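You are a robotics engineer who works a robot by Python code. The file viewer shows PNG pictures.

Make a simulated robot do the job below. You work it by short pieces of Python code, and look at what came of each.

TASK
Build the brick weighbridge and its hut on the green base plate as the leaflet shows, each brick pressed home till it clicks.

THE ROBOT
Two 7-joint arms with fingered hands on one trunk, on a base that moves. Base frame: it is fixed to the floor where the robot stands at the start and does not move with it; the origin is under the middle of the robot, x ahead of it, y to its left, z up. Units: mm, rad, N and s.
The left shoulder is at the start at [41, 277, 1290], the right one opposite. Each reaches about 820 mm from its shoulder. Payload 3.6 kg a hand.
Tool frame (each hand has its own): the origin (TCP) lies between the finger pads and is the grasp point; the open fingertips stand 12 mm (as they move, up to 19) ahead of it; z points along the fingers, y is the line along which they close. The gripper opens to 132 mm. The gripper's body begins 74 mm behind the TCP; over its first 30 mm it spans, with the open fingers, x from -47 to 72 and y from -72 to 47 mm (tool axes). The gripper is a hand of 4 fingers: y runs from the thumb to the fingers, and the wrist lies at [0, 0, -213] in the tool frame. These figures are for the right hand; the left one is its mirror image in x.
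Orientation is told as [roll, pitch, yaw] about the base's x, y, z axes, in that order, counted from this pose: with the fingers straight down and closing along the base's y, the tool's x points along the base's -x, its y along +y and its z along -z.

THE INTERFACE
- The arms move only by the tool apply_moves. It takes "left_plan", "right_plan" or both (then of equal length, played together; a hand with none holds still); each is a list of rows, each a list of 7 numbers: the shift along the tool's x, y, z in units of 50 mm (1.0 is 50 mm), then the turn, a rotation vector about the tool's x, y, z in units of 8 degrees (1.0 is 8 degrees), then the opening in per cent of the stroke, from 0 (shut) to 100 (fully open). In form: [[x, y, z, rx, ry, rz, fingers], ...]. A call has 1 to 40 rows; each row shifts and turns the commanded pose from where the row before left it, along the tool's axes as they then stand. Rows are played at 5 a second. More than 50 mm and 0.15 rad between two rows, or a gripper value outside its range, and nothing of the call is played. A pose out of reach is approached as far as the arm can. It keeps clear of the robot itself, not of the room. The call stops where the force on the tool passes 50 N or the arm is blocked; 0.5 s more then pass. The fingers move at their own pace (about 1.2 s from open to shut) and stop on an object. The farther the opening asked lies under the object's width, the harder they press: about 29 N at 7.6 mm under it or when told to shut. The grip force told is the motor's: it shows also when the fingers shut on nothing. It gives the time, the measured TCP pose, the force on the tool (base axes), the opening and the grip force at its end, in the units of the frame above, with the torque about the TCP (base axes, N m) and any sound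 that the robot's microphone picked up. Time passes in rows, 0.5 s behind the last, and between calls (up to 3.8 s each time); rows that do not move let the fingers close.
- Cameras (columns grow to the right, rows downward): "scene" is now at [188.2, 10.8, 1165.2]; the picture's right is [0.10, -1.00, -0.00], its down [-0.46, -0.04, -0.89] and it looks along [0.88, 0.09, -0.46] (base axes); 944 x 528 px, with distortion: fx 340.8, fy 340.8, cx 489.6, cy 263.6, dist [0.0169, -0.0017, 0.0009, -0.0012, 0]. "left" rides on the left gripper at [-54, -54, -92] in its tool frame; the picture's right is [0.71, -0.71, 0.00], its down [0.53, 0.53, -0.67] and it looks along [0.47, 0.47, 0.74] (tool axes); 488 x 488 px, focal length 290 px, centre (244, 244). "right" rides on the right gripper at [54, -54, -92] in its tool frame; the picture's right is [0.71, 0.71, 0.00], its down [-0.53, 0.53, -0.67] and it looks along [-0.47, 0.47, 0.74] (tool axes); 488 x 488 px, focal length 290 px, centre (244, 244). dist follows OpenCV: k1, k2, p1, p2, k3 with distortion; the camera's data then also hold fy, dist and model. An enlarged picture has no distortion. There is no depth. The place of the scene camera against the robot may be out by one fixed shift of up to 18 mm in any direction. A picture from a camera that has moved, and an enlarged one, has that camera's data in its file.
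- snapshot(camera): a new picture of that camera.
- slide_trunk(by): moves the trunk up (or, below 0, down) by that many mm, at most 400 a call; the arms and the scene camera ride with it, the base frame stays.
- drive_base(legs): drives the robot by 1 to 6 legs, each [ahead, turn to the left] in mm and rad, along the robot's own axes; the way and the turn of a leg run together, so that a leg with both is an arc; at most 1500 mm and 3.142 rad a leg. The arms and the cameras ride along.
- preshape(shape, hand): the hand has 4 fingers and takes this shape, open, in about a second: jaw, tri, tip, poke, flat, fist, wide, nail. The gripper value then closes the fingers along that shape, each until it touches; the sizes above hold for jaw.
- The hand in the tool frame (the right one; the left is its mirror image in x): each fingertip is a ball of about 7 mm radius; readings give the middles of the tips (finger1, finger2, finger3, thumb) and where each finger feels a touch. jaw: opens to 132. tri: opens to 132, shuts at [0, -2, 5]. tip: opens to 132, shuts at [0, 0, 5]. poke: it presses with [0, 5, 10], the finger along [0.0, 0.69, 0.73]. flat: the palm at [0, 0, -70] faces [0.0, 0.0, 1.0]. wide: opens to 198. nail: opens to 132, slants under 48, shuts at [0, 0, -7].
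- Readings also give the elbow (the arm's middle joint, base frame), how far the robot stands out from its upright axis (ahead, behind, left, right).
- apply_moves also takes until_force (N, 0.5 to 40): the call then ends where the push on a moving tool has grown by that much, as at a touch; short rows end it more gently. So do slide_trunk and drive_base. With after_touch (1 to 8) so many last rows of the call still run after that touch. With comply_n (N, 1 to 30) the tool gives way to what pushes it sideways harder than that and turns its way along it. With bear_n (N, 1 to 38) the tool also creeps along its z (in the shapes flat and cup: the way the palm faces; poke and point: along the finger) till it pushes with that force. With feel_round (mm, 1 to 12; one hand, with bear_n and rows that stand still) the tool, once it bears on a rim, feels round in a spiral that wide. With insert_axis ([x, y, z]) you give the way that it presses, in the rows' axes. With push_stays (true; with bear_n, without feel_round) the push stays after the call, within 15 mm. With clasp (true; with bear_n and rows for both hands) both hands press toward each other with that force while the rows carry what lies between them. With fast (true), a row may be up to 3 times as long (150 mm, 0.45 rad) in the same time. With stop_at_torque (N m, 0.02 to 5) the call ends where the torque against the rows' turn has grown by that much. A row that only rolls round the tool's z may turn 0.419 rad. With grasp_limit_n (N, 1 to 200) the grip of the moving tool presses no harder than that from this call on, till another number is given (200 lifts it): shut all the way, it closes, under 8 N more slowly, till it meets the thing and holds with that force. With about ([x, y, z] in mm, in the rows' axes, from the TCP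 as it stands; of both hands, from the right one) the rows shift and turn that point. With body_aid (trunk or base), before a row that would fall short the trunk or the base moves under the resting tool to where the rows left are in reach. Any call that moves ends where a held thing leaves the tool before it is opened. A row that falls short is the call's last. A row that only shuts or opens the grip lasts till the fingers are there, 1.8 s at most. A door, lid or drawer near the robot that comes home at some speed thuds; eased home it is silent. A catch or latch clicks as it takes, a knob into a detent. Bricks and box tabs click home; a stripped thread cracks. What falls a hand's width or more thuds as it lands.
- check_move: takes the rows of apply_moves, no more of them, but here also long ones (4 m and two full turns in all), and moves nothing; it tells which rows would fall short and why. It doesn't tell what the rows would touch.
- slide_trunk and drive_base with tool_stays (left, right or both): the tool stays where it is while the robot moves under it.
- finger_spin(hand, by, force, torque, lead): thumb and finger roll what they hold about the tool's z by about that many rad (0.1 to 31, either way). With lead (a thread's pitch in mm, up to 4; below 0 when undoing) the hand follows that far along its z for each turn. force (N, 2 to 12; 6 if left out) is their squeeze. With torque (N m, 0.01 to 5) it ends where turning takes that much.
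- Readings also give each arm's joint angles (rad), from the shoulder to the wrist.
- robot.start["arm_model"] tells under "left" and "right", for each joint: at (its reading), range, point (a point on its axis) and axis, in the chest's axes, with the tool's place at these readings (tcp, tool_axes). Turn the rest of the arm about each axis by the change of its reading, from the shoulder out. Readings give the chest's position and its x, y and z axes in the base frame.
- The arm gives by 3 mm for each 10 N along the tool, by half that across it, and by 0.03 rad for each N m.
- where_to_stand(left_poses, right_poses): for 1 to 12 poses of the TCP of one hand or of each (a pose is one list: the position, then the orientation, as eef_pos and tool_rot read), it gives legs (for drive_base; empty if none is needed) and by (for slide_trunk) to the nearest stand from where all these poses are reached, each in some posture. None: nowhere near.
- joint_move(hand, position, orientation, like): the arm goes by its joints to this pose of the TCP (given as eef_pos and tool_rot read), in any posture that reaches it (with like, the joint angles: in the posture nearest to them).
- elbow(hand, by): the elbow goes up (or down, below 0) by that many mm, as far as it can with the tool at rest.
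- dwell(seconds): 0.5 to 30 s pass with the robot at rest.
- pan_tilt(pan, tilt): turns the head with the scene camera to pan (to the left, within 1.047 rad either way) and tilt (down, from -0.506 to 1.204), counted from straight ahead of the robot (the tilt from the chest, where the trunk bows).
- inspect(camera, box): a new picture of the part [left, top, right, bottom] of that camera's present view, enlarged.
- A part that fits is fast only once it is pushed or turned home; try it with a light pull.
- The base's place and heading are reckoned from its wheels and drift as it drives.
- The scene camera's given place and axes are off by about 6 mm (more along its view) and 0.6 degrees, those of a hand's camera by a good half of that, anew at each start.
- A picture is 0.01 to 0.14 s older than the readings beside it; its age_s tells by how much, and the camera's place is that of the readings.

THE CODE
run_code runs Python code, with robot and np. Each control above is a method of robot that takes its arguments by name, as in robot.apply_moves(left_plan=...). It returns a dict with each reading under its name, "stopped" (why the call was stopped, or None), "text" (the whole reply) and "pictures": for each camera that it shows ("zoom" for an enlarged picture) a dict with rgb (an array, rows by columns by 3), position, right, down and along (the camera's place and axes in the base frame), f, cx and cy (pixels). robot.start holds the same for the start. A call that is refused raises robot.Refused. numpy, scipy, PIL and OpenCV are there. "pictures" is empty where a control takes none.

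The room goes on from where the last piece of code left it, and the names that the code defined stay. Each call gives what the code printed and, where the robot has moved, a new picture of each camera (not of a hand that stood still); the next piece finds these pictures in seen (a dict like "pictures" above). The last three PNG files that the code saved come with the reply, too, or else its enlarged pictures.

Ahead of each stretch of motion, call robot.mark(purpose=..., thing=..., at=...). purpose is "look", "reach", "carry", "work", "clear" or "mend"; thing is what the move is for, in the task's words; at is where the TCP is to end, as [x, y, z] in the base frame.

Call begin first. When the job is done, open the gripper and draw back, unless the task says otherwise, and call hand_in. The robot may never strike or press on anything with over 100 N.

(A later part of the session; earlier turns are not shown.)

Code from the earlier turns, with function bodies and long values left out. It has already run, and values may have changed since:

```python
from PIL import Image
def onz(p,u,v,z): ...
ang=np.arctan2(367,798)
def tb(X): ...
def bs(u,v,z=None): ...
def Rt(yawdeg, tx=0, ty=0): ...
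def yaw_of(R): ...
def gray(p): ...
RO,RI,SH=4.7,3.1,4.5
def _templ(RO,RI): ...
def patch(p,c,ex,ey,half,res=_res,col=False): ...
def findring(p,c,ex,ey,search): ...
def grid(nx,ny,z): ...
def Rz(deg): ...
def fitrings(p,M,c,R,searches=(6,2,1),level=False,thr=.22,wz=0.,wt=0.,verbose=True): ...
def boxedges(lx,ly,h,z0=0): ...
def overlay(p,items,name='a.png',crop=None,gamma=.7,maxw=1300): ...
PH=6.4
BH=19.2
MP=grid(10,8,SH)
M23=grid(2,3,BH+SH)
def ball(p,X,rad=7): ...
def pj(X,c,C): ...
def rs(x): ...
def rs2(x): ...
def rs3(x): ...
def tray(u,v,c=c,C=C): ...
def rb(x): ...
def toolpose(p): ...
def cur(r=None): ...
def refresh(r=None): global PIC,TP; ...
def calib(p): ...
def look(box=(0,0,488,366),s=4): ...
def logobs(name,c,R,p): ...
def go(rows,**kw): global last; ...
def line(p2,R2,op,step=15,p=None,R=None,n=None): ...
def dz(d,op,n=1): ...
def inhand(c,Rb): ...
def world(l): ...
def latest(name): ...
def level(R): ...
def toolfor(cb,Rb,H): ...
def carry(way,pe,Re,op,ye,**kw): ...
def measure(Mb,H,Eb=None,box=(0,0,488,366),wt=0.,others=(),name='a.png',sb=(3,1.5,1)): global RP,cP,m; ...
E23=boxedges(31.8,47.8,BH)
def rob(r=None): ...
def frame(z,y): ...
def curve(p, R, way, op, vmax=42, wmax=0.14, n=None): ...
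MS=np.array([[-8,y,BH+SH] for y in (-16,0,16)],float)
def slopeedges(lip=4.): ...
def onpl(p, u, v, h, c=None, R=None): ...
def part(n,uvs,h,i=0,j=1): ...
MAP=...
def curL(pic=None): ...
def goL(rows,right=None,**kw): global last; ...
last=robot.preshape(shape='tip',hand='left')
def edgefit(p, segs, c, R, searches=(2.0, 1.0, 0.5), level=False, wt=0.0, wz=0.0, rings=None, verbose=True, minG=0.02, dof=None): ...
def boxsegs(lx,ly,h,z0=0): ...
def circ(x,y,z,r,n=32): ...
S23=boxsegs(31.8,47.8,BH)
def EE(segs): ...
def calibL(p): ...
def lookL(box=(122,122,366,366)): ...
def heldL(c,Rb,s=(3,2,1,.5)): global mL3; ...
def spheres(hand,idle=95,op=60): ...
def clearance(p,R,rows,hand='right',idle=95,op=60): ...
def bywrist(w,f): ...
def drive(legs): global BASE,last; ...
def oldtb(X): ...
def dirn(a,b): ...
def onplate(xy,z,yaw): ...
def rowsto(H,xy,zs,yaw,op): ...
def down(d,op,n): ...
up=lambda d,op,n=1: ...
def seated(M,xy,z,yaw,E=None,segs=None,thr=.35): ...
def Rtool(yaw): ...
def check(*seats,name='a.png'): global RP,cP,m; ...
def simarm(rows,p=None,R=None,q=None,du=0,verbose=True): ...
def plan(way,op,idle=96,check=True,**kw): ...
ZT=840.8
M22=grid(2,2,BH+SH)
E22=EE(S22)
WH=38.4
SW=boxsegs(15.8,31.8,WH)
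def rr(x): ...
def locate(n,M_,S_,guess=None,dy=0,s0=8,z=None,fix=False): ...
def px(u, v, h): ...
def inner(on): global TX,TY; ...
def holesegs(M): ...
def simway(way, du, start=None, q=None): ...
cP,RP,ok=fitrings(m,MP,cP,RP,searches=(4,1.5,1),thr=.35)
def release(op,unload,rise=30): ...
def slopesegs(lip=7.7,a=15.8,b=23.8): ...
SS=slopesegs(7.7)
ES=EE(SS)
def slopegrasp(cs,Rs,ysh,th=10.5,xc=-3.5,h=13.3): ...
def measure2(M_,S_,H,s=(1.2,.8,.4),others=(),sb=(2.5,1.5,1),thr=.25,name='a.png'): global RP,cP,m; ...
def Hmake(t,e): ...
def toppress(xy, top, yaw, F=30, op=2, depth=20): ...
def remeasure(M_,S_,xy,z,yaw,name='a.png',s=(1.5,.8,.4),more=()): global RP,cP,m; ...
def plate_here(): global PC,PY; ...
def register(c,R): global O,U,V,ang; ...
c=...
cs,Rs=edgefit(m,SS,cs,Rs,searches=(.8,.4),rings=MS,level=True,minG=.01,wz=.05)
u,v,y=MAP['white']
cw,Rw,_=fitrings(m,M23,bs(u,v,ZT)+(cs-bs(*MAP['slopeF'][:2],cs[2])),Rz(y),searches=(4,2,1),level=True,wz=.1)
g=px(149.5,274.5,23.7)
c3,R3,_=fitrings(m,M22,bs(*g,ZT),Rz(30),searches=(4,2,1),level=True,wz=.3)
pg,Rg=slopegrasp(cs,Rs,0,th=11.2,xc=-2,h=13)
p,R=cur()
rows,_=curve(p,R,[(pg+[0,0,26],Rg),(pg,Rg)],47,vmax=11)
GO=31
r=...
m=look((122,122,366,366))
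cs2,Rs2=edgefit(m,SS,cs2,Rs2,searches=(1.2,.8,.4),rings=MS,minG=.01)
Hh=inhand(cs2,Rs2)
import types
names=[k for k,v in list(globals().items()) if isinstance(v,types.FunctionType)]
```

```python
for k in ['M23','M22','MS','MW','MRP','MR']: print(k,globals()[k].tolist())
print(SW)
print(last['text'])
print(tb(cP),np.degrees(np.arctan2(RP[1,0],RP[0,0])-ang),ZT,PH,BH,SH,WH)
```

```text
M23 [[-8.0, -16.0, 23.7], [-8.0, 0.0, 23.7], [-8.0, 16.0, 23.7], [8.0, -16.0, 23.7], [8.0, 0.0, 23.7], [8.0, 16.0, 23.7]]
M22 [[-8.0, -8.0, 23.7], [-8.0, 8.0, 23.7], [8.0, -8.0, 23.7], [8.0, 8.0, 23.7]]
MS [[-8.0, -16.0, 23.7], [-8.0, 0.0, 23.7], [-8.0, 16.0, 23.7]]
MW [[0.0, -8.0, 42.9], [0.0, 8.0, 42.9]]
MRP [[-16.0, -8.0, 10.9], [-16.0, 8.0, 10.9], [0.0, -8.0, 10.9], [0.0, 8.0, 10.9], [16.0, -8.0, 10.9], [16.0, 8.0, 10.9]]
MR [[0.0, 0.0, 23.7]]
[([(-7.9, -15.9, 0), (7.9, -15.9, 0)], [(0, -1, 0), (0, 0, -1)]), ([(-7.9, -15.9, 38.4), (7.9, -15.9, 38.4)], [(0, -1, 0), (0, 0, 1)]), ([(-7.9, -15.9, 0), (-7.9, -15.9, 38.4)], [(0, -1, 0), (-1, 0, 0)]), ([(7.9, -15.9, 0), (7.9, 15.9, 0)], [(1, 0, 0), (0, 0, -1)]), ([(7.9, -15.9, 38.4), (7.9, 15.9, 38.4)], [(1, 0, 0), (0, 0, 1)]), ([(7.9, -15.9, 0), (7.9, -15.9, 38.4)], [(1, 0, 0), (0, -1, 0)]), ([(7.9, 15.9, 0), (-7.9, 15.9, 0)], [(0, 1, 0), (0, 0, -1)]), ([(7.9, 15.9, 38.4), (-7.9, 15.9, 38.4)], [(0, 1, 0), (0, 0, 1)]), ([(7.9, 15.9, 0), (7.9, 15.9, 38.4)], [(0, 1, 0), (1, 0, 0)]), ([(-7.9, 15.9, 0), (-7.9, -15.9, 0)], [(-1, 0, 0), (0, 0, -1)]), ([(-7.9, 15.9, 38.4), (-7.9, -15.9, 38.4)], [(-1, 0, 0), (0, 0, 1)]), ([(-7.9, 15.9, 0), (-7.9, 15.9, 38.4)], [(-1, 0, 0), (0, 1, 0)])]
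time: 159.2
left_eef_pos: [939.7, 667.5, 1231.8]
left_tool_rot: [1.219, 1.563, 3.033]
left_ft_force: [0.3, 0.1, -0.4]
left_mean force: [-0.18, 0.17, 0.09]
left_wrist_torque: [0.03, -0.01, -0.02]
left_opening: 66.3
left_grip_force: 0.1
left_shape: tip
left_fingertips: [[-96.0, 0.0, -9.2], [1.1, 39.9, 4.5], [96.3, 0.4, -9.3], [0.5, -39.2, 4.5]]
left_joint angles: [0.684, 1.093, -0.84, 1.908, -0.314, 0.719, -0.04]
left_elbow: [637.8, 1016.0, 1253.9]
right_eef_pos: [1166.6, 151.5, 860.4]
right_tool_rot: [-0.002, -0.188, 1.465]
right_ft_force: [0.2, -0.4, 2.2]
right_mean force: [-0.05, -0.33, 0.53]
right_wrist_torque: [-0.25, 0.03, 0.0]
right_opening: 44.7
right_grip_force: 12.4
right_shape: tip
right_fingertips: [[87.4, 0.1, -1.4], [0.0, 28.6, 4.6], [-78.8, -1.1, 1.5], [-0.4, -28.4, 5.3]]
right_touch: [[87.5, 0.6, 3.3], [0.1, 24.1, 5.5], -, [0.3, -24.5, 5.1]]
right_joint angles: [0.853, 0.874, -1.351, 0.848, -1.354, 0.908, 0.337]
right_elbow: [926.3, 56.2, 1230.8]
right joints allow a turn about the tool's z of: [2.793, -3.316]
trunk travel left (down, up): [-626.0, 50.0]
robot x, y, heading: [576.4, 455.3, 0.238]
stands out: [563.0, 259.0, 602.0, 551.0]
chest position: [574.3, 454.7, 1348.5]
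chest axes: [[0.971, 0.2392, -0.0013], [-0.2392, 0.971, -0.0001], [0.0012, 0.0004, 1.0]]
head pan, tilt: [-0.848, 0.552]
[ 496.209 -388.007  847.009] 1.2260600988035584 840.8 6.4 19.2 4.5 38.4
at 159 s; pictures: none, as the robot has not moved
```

```python
Hh=Hmake((4.7,0.2,16.9),(-0.3,-10.8,-179.6))
pe,Re=toolfor(*onplate((51,40),30,0),Hh)
print(np.round(tb(pe),1),yaw_of(Re))
p,R=cur();t=tb(p);e=tb(pe)
ye=(yaw_of(Re)+90)%360-90
rows=plan([[t[0],t[1],t[2]+25,60],[t[0]-15,t[1]+2,t[2]+62,66],[640,-330,930,125],[e[0]+8,e[1]+2,e[2]+18,ye-6],[e[0],e[1],e[2],ye]],GO,idle=88,endR=Re)
print(np.round(np.array(rows)[:4],2))
```

```text
[ 544.9 -347.   894.6] -179.0816184787992
17 rows; clear of leaflet 98 (row 16 ) of wall 45 (row 0 )
sim: err 0.0 arm-leaflet 102 elbow-wall 34 min|q6| 0.92 margin 0.87 end q [ 0.75  1.33 -1.47  1.63 -1.68  1.   -1.28] elbow [ 380. -394. 1303.]
every row is in reach
[[-0.08  0.   -0.4   0.   -0.    0.   31.  ]
 [-0.06  0.21 -0.76 -0.1   0.   -0.53 31.  ]
 [ 0.11  0.28 -0.13 -0.18  0.   -0.99 31.  ]
 [ 0.07  0.24 -0.05 -0.18 -0.   -0.99 31.  ]]
at 159 s; pictures: scene
```

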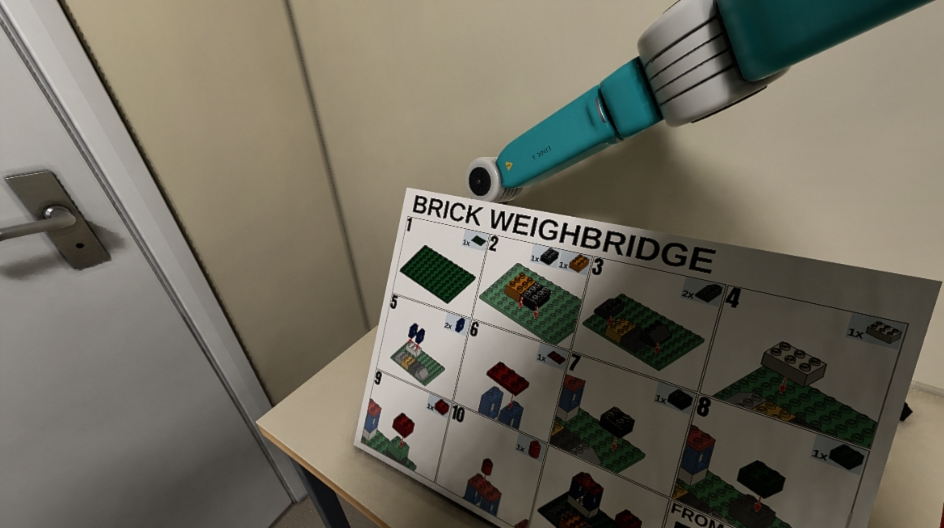

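```python
robot.mark(purpose='carry',thing='grey slope brick',at=[float(x) for x in toolfor(*onplate((48,40),0,0),Hh)[0]])
r=go(rows)
m=look();cP,RP,ok=fitrings(m,MP,cP,RP,searches=(7,3,1.5,1),thr=.35)
cb,Rb,H2=measure2(MS,SS,Hh)
```

```text
t 163.2 stop None | tcp [ 545.6 -347.1  892.2] read [ 544.7 -346.4  889.7] yaw 180.8 tilt [  0.7 -10.9] | F [1.2, -0.1, -0.3] T [-0.02, 0.01, 0.04] | open 44.7 grip 11.6
   q [0.737, 1.326, -1.463, 1.614, -1.679, 0.997, -1.29] elbow [ 380. -391. 1301.] chest z 1351.6
    right_fingertips: [[78.1, 0.0, 2.6], [0.0, 28.6, 4.6], [-74.3, 0.0, 4.1], [-0.4, -28.4, 5.3]]
    right_touch: [-, [-1.1, 23.7, 4.7], -, [-0.1, -24.1, 5.4]]
rings 36 / 80 med err 0.03 max 0.26 score 0.6 | at [ 496.7  -388.44  847.91] tilt,yaw [-0.05 -0.01  1.28]
rings 36 / 80 med err 0.032 max 0.25 score 0.6 | at [ 496.7  -388.44  847.91] tilt,yaw [-0.05 -0.01  1.28]
edges 171 / 296 med 0.098 | at [ 546.1  -347.43  874.49] tilt,yaw [-0.41  0.39  1.14]
in hand [ 3.85  0.57 17.25] rot [  -1.23  -10.48 -179.52]
on plate [50.3  39.87 26.61] rot [-0.36  0.4  -0.14]
at 163 s; pictures: scene, right, a.png
```

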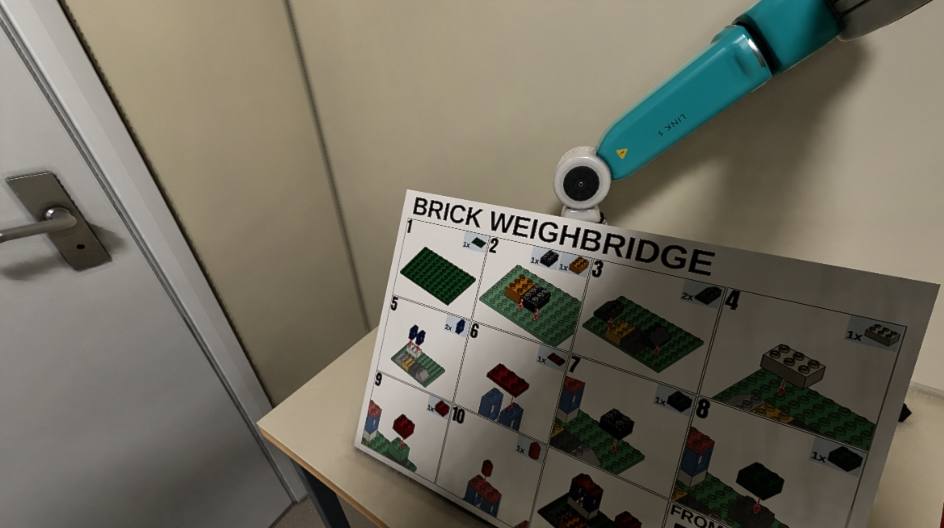

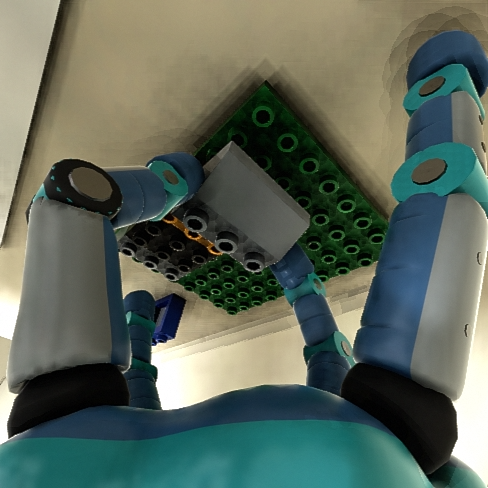

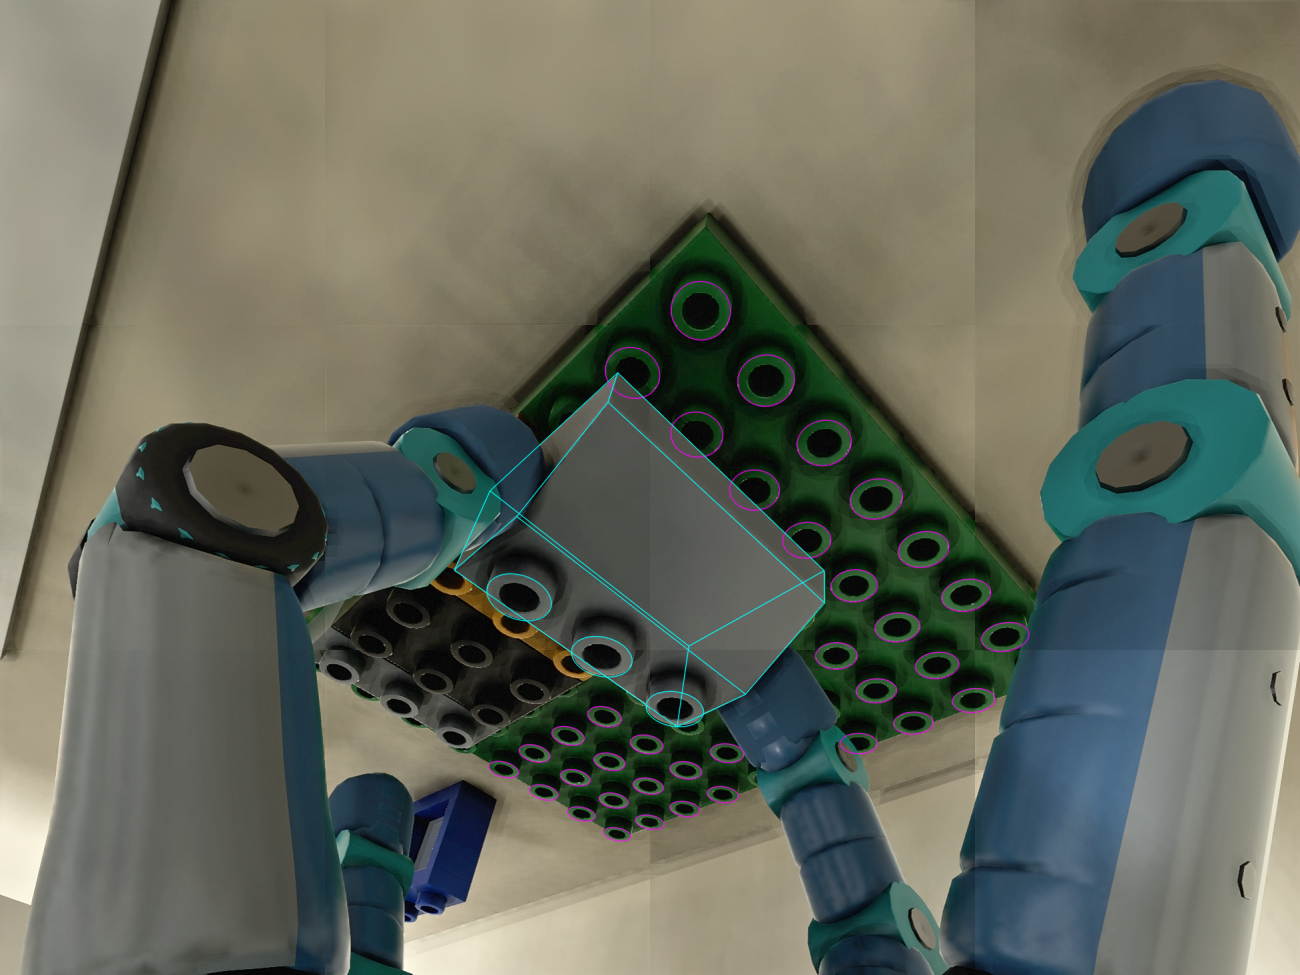

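```python
register(cP,RP)
Hh=Hmake((4.6,0.1,16.8),(-0.5,-10.0,-179.55))
r=go(rowsto(Hh,(50.6,40),[22,15,10,7.5],0,GO))
cb,Rb,H2=measure2(MS,SS,H2)
```

```text
map moved by [ 0.5 -0.4] 0.06 robot at [322. 188.] -10.3
t 164.3 stop None | tcp [ 543.5 -346.8  872.2] read [ 544.3 -347.5  870. ] yaw 181.0 tilt [ 0.4 -9.6] | F [0.2, -0.2, -0.1] T [0.01, -0.01, -0.01] | open 44.7 grip 11.9
   q [0.705, 1.293, -1.47, 1.574, -1.712, 0.946, -1.292] elbow [ 381. -389. 1289.] chest z 1351.6
    right_fingertips: [[78.1, 0.0, 2.6], [0.0, 28.6, 4.6], [-74.3, 0.0, 4.1], [-0.4, -28.4, 5.3]]
    right_touch: [-, [0.3, 24.2, 5.9], -, [0.0, -24.4, 4.7]]
rings 33 / 80 med err 0.036 max 0.14 score 0.64 | at [ 495.65 -387.07  847.98] tilt,yaw [-0.1  -0.05  1.08]
edges 168 / 296 med 0.096 | at [ 544.39 -347.22  854.54] tilt,yaw [-0.74 -0.64  1.34]
in hand [ 3.79  0.57 17.24] rot [  -1.21  -10.28 -179.57]
on plate [49.49 38.91  6.58] rot [-0.65 -0.58  0.26]
at 164 s; pictures: scene, right, a.png
```

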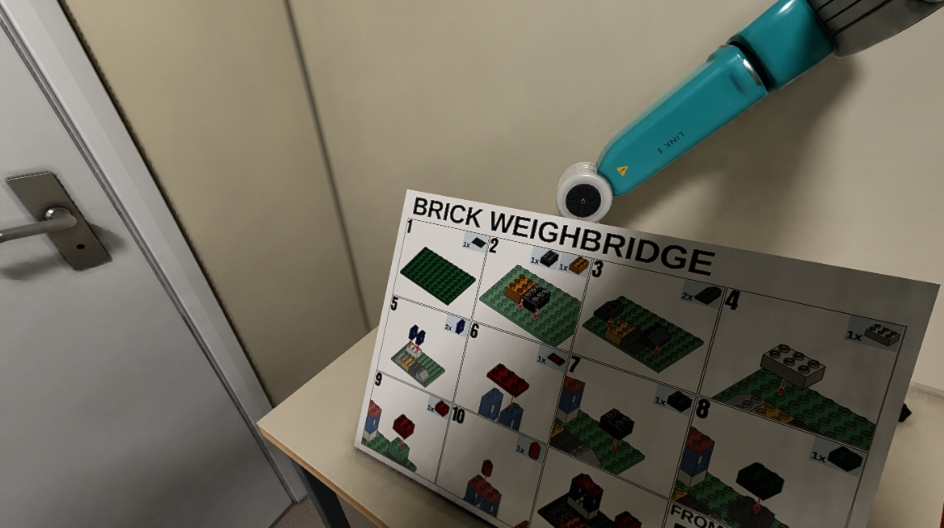

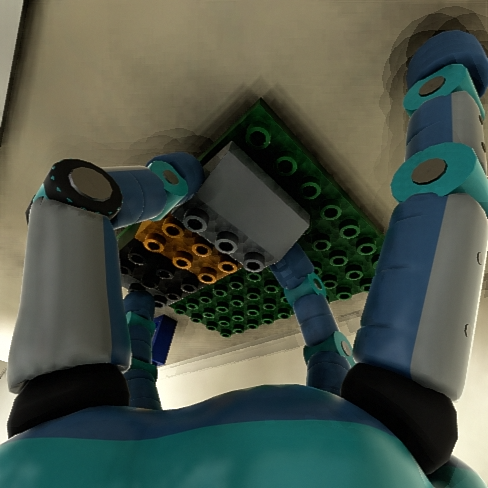

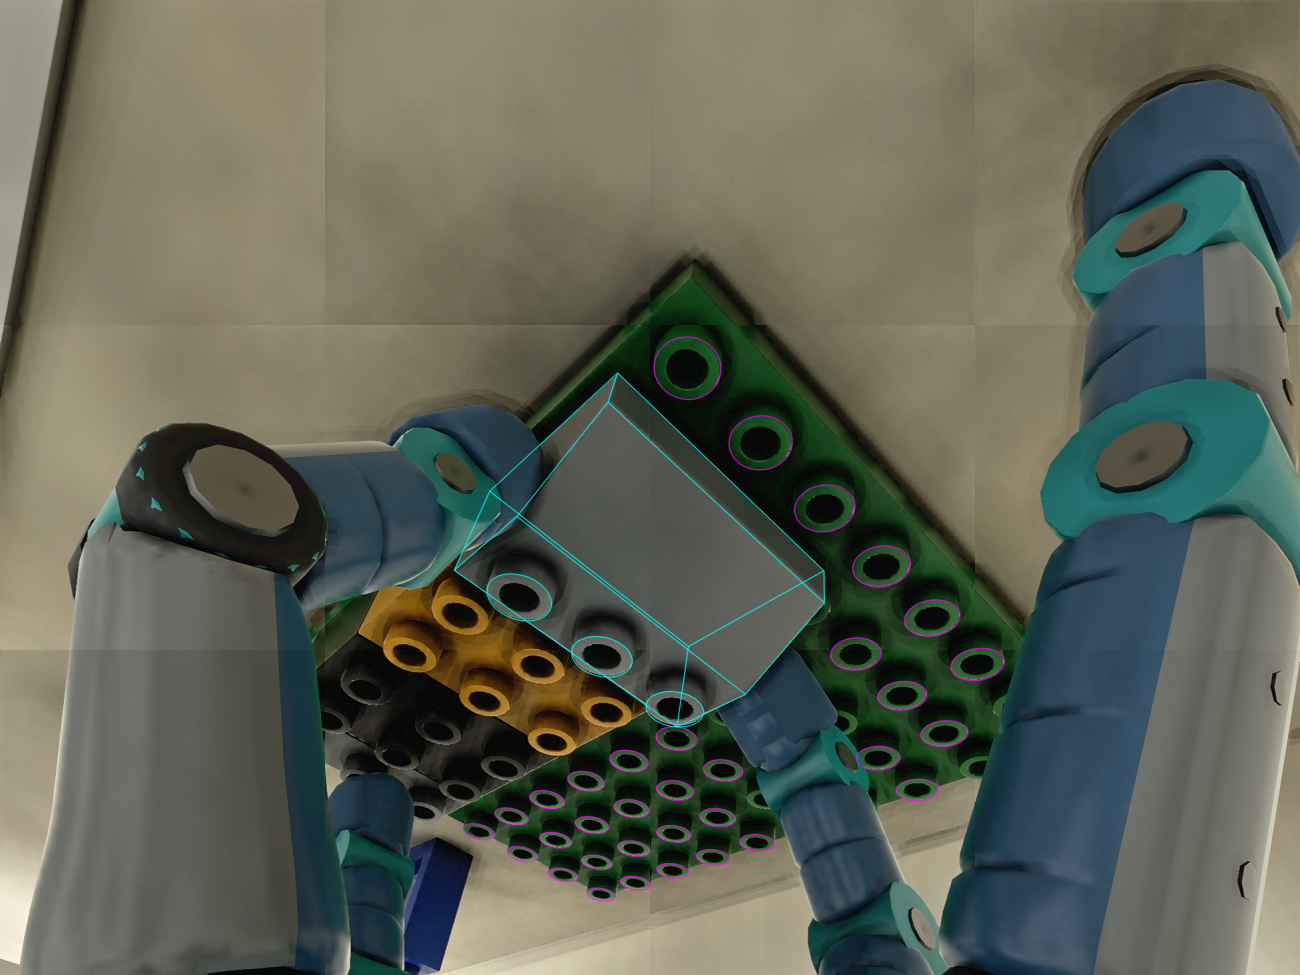

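```python
Hh=Hmake((4.55,0.1,16.8),(-0.55,-9.9,-179.57))
r=go(rowsto(Hh,(48.15,40),[6.8,6.3,5.5,4.5,3.5,2.5,1.5,.5,-.5,-1.5],0,GO),until_force=5)
cb,Rb,H2=measure2(MS,SS,H2)
```

```text
t 166.8 stop stopped in row 10 (right hand): the force on the tool changed by as much as was asked; the commanded pose now lies on the row's line, as far along as the tool got | tcp [ 542.  -345.8  867.8] read [ 542.3 -346.3  866.9] yaw 180.7 tilt [  0.3 -10.1] | F [-0.8, -0.7, 2.8] T [-0.06, 0.04, 0.04] | open 44.7 grip 12.4
   q [0.702, 1.281, -1.471, 1.566, -1.717, 0.948, -1.283] elbow [ 379. -390. 1289.] chest z 1351.6
    right_fingertips: [[78.1, 0.0, 2.6], [0.0, 28.6, 4.6], [-74.3, 0.0, 4.1], [-0.4, -28.4, 5.3]]
    right_touch: [-, [0.5, 24.1, 5.0], -, [-0.6, -24.1, 4.8]]
    stopped in row 10 (right hand): the force on the tool changed by as much as was asked; the commanded pose now lies on the row's line, as far along as the tool got
rings 35 / 80 med err 0.027 max 0.14 score 0.63 | at [ 495.69 -387.07  847.67] tilt,yaw [-0.06  0.05  1.04]
edges 171 / 296 med 0.086 | at [ 542.28 -346.54  850.63] tilt,yaw [-0.83  1.15  1.29]
in hand [ 3.27  0.78 16.9 ] rot [  -1.2    -8.93 -179.34]
on plate [47.31 39.68  3.03] rot [-0.77  1.1   0.25]
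at 167 s; pictures: scene, right, a.png
```

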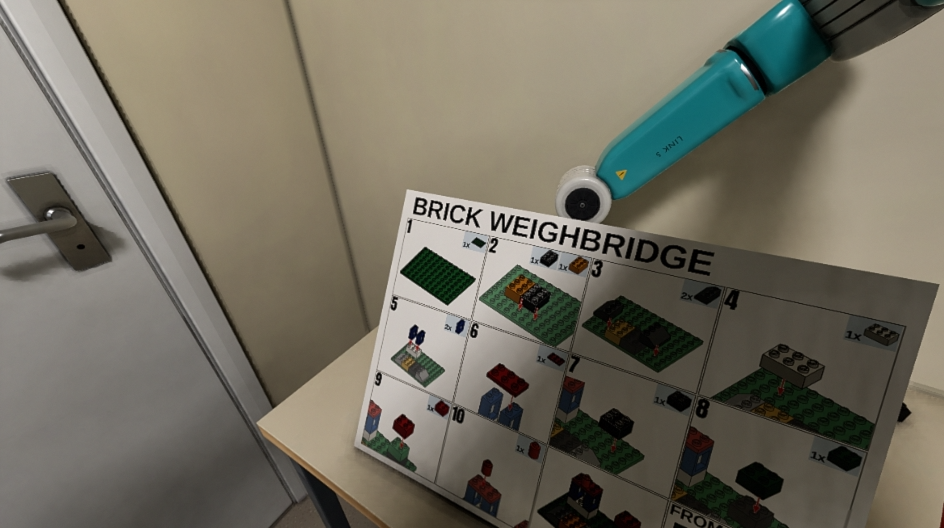

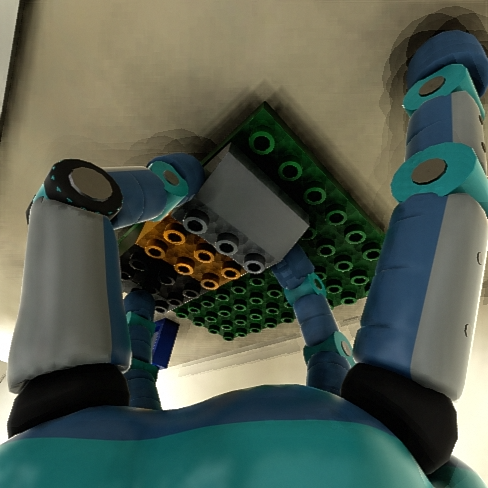

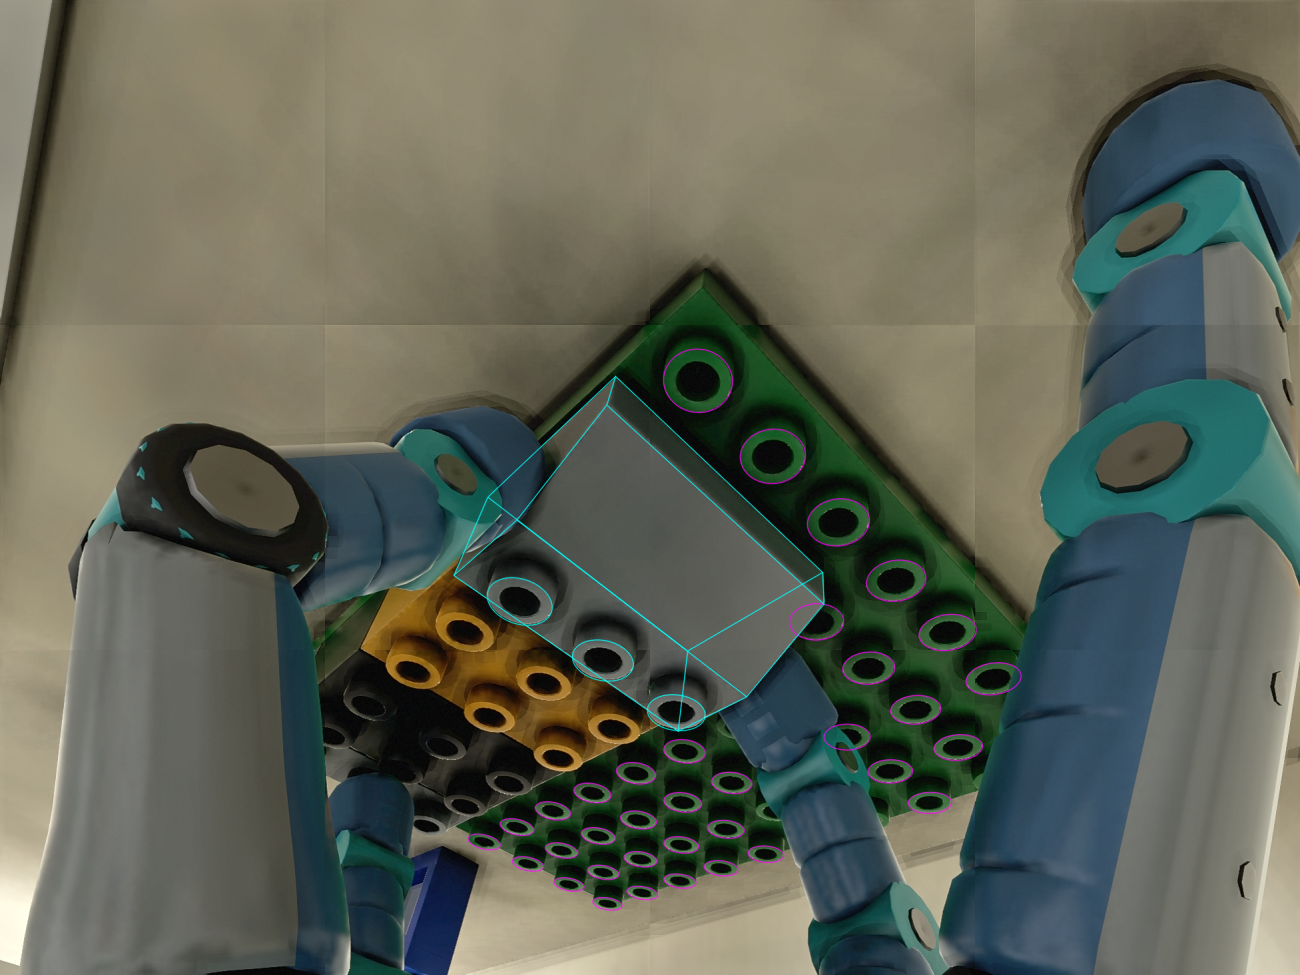

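```python
robot.mark(purpose='work',thing='grey slope brick (press home)',at=[float(x) for x in cP+RP@[50.5,40,30]])
r=go(down(4,GO,4),until_force=6)
r=release(46,2.5,rise=24)
r=toppress((50.5,40),22,180,F=30,depth=26)
remeasure(MS,SS,(48,40),0,0)
```

```text
t 168.2 stop stopped in row 4 (right hand): the force on the tool changed by as much as was asked; the commanded pose now lies on the row's line, as far along as the tool got | tcp [ 541.9 -345.6  867.5] read [ 542.  -346.1  866.6] yaw 180.7 tilt [  0.2 -10. ] | F [-0.9, 1.1, 2.6] T [-0.07, -0.03, 0.03] | open 45.1 grip 12.0
   q [0.7, 1.281, -1.471, 1.566, -1.719, 0.948, -1.281] elbow [ 380. -390. 1285.] chest z 1351.5
    right_fingertips: [[75.7, 0.2, 3.7], [0.0, 28.6, 4.6], [-74.3, 0.0, 4.1], [-0.6, -27.0, 3.8]]
    right_touch: [-, [-0.5, 23.9, 4.1], -, [-0.4, -23.3, 3.5]]
    stopped in row 4 (right hand): the force on the tool changed by as much as was asked; the commanded pose now lies on the row's line, as far along as the tool got
t 170.6 stop None | tcp [ 541.8 -345.9  892.3] read [ 541.1 -347.4  891.3] yaw 180.7 tilt [ 0.2 -9.9] | F [0.1, 0.6, -0.2] T [-0.01, 0.01, -0.01] | open 59.2 grip 0.0
   q [0.723, 1.344, -1.456, 1.642, -1.707, 0.983, -1.267] elbow [ 371. -392. 1304.] chest z 1351.6
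    right_fingertips: [[93.8, -0.7, -8.0], [-0.4, 37.5, 4.4], [-91.9, 0.0, -6.1], [0.5, -36.7, 5.9]]
t 175.1 stop None | tcp [ 551.2 -344.3  869.4] read [ 550.7 -347.6  868.7] yaw 180.9 tilt [ 0.1 -0. ] | F [3.8, 3.0, 19.1] T [-0.14, 0.25, 0.0] | open 7.8 grip 11.6
   q [0.637, 1.349, -1.442, 1.658, -1.845, 0.766, -1.201] elbow [ 361. -395. 1296.] chest z 1351.0
    right_fingertips: [[75.8, -0.5, 4.3], [0.2, 4.9, 2.5], [-91.4, 0.1, -4.4], [-0.5, -2.0, 0.9]]
    right_touch: [-, -, [-89.2, 0.8, -1.1], -]
    heard: click
rings 36 / 80 med err 0.03 max 0.3 score 0.64 | at [ 492.47 -386.38  847.39] tilt,yaw [ 0.04 -0.05  1.35]
  off [-0.77 -0.38 -0.39] rot [-0.93  2.04 -0.24]  tcp [59.7 40.7 21.9]
at 175 s; pictures: scene, right, left, a.png
```

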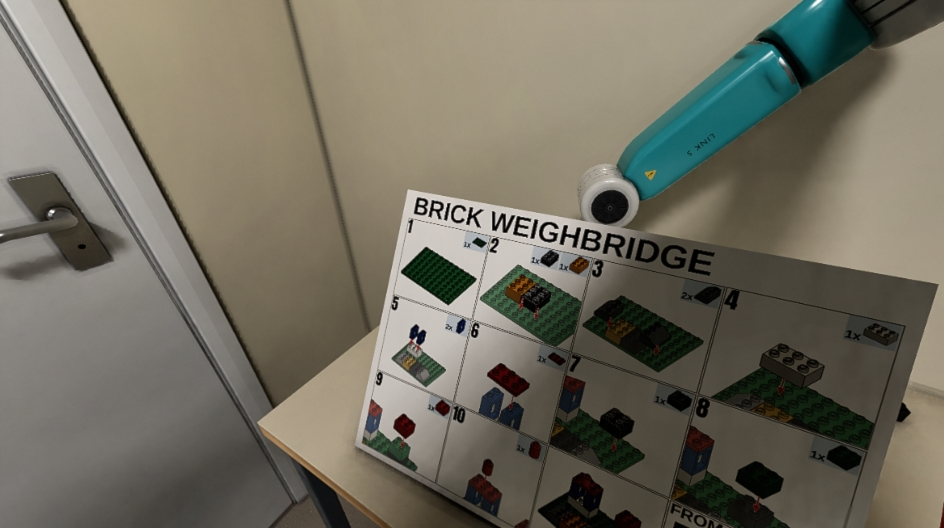

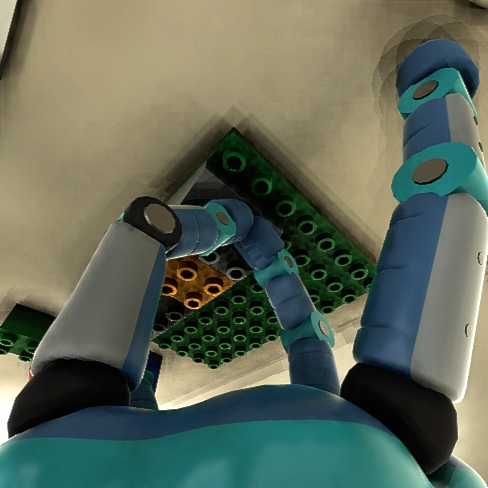

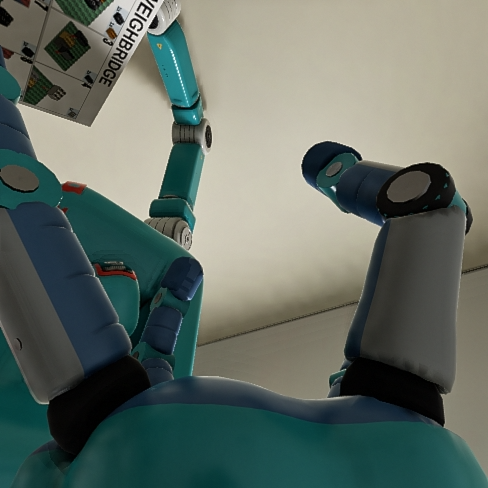

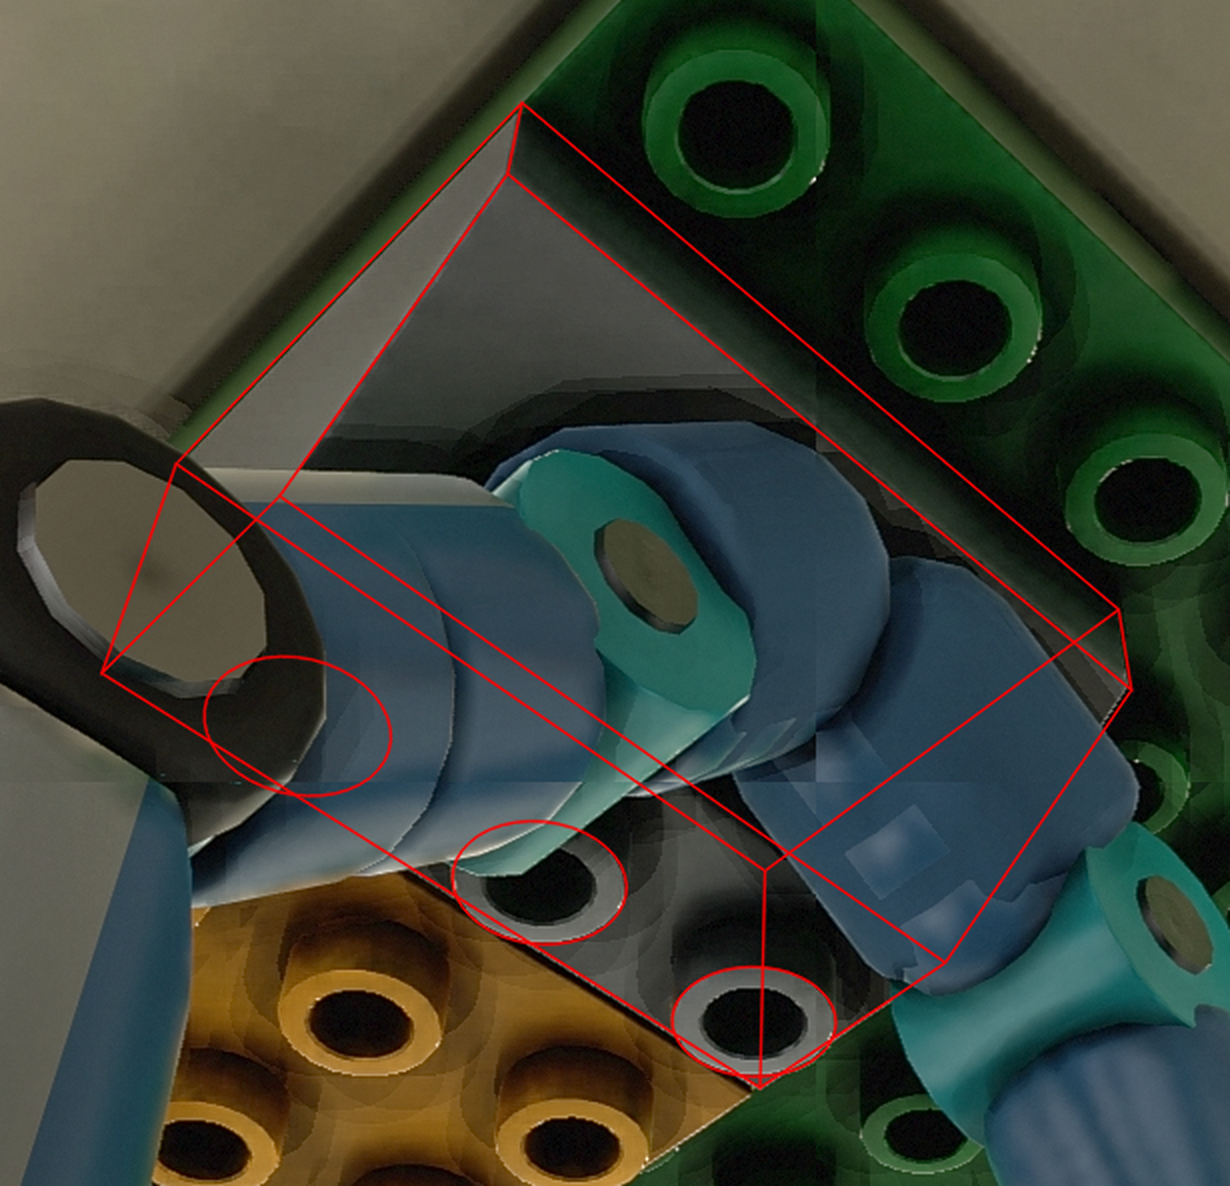

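```python
plate_here()
robot.mark(purpose='clear',thing='grey slope brick',at=[float(x) for x in cur()[0]+[0,0,35]])
r=go(up(8,6)+up(32,20,2))
last=robot.preshape(shape='jaw',hand='right');refresh(last);print(last['right_fingertips'],last['right_opening'])
MAP['white']=(658.9,-325.1,29);MAP['red']=(788,-217.7,34.5)
p,R=cur();t=tb(p)
rows=plan([[610,-333,t[2]+4,148],[658.9,-325.1,ZT+50,119]],58,idle=45)
simway([[600,-380,920,160],[532,-419,900,181],[532,-419,865,181]],0,start=[658.9,-325.1,900,119])
```

```text
plate at [ 492.5 -386.4] 1.35
t 176.2 stop None | tcp [ 546.7 -346.2  899.4] read [ 544.6 -346.6  900.2] yaw 181.0 tilt [ 0.2 -0.1] | F [0.3, -0.6, 0.5] T [0.03, 0.0, -0.01] | open 27.1 grip 0.0
   q [0.656, 1.435, -1.422, 1.765, -1.831, 0.805, -1.183] elbow [ 347. -402. 1322.] chest z 1351.3
    right_fingertips: [[95.2, 0.1, -9.3], [-1.0, 19.9, 5.5], [-97.0, 0.0, -8.9], [0.1, -18.9, 5.0]]
[[69.5, -0.3, 7.5], [0.0, 71.1, 6.1], [-74.2, 0.4, 4.9], [0.5, -72.2, 6.0]] 126.7
9 rows; clear of leaflet 81 (row 8 ) of wall 73 (row 0 )
sim: err 0.0 arm-leaflet 83 elbow-wall 29 min|q6| 0.82 margin 0.77 end q [ 0.77  1.13 -1.32  1.41 -1.77  0.99 -0.21] elbow [ 423. -368. 1267.]
every row is in reach
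sim: err 0.0 arm-leaflet 90 elbow-wall 26 min|q6| 0.72 margin 0.93 end q [ 0.55  1.38 -1.37  1.46 -1.63  0.72 -1.54] elbow [ 342. -398. 1296.]
at 177 s; pictures: scene, right, left
```

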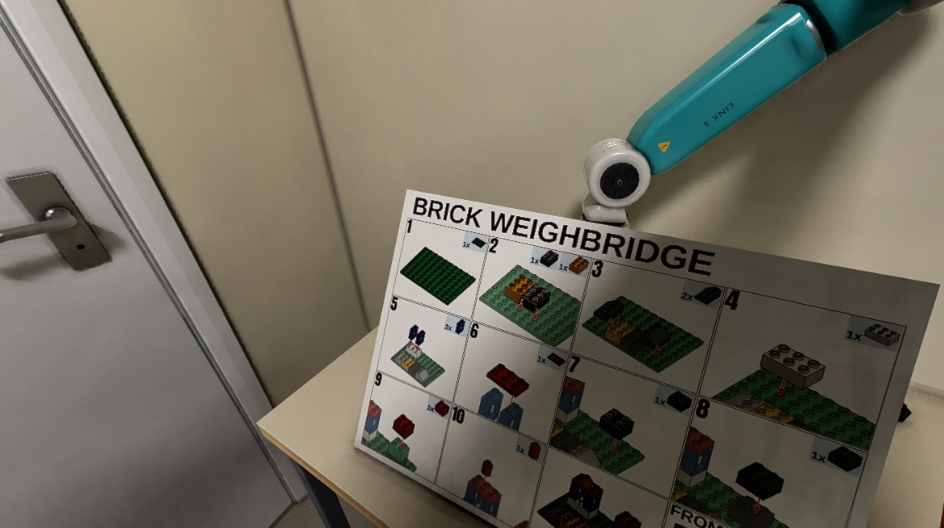

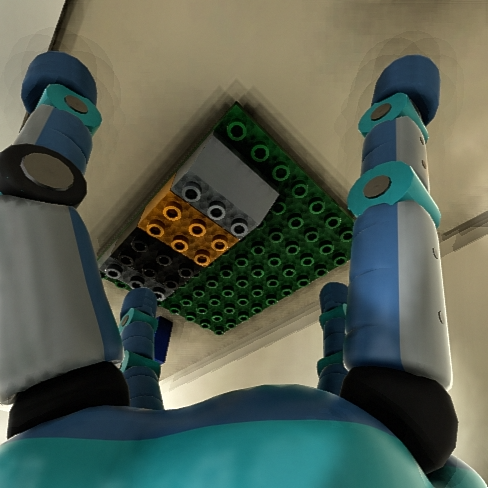

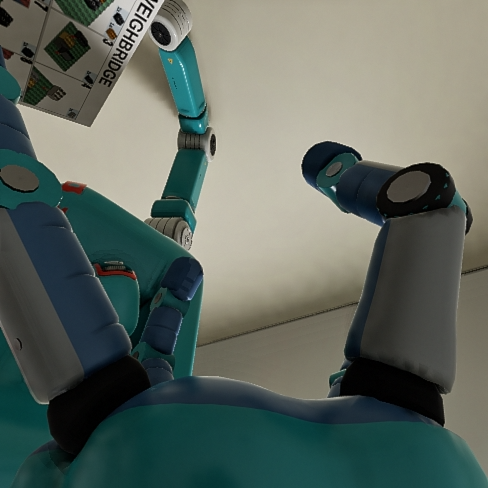

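```python
check((M23,(16,40),0,0,E23),(MS,(48,40),0,0,ES,SS),(MS,(-48,40),0,180,ES,SS))
pc=calib(dict(PIC))
for uv in [(488,215),(445,234),(300,315),(200,358),(488,228),(445,246),(300,326),(200,368)]:
    print(uv,np.round(tb(onz(pc,*uv,ZT+1))))
z=robot.inspect(camera='right',box=[170,230,370,430])['pictures']['zoom'];Image.fromarray(z['rgb']).resize((900,900)).save('b.png')
```

```text
rings 44 / 80 med err 0.025 max 0.09 score 0.65 | at [ 489.6  -388.68  846.06] tilt,yaw [ 0.04 -0.08  2.12]
  seat (16, 40) rings 6 off [ 0.03 -0.01  0.04] rot [-0.03  0.05  0.02]
  seat (48, 40) rings 3 off [-0.47 -0.3  -0.31] rot [-0.46  0.77  0.2 ]
  seat (-48, 40) rings 3 off [-1.54 -0.22 -0.03] rot [ 0.16 -2.29 -0.05]
  tcp on plate [58.6 40.4 52.8]
(488, 215) [ 634. -480.  842.]
(445, 234) [ 609. -477.  842.]
(300, 315) [ 482. -486.  842.]
(200, 358) [ 357. -477.  842.]
(488, 228) [ 631. -491.  842.]
(445, 246) [ 605. -489.  842.]
(300, 326) [ 472. -500.  842.]
(200, 368) [ 339. -492.  842.]
at 177 s; pictures: a.png, b.png
```

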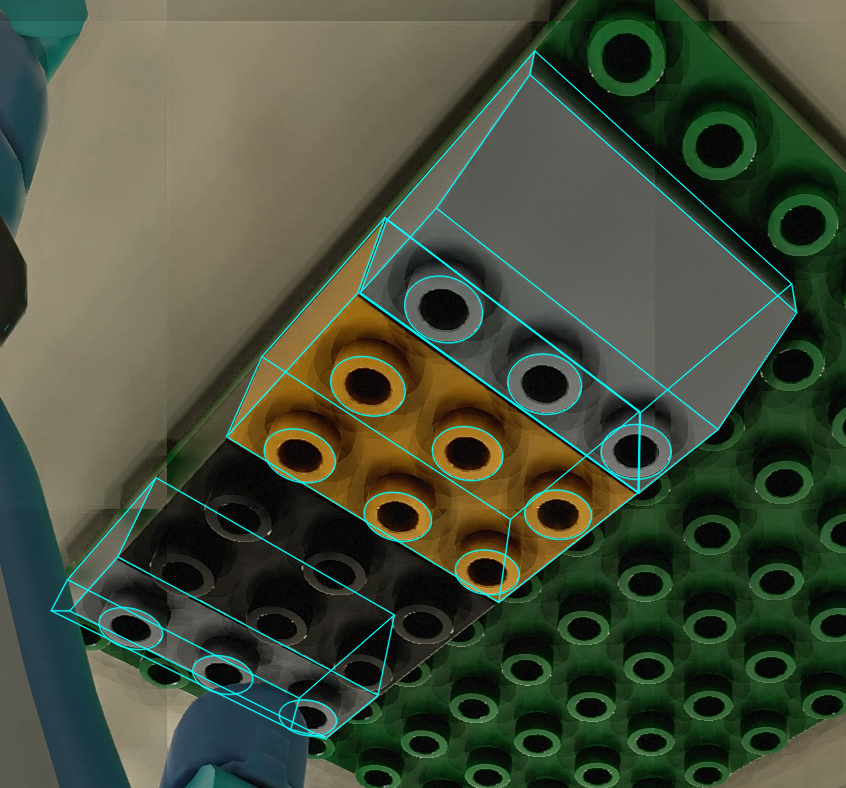

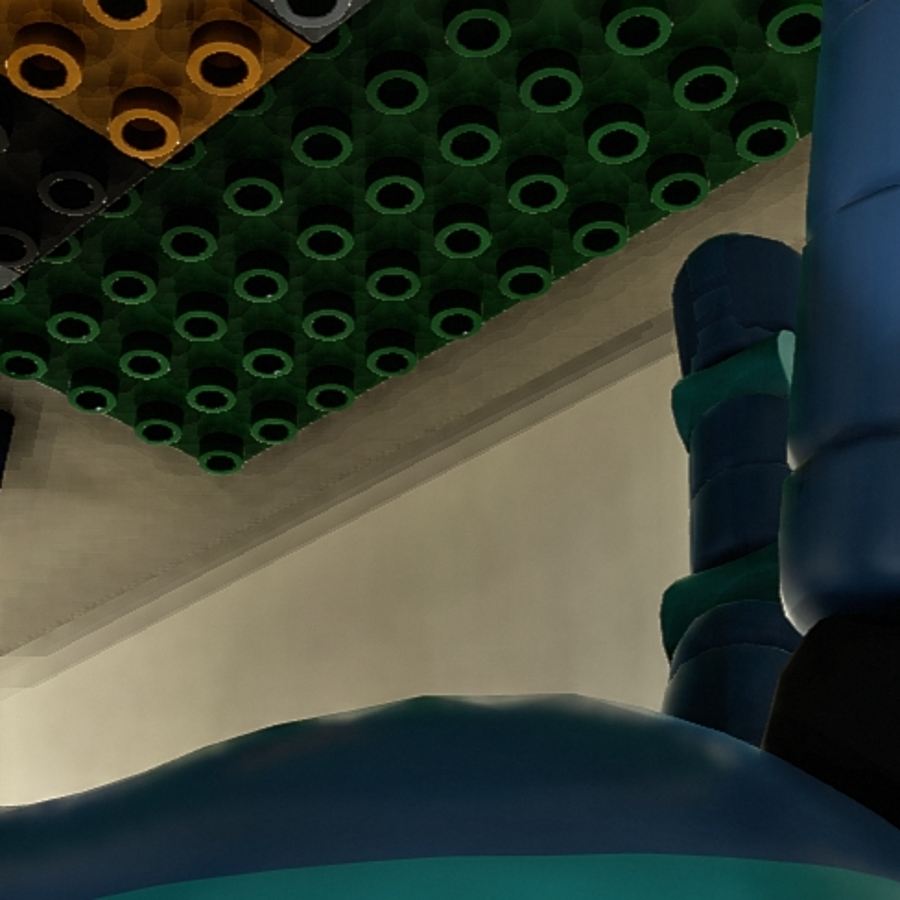

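```python
plate_here()
robot.mark(purpose='reach',thing='white brick',at=[float(x) for x in bs(658.9,-325.1,ZT+18)])
r=go(rows)
m=look();cb,Rb=locate('white',M23,S23)
overlay(m,[(cb,Rb,M23,E23,(255,0,0))]);H=inhand(cb,Rb)
```

```text
plate at [ 489.6 -388.7] 2.12
t 179.3 stop None | tcp [ 658.2 -325.2  891.8] read [ 657.9 -325.2  891.3] yaw 119.0 tilt [-0.1 -0.1] | F [0.3, -1.0, 0.0] T [-0.01, -0.03, 0.0] | open 76.9 grip 0.0
   q [0.777, 1.141, -1.325, 1.429, -1.761, 0.99, -0.197] elbow [ 421. -371. 1267.] chest z 1350.2
    right_fingertips: [[44.7, -0.7, 6.0], [0.6, 43.8, 4.7], [-44.8, -0.2, 5.4], [0.0, -45.7, 6.4]]
edges 248 / 273 med 0.031 | at [ 656.41 -325.32  840.  ] tilt,yaw [ 0.01  0.02 29.08]
    white rings 6
in hand [-0.64  1.59 51.8 ] rot [ -0.1   -0.08 -89.93]
at 179 s; pictures: scene, right, a.png
```

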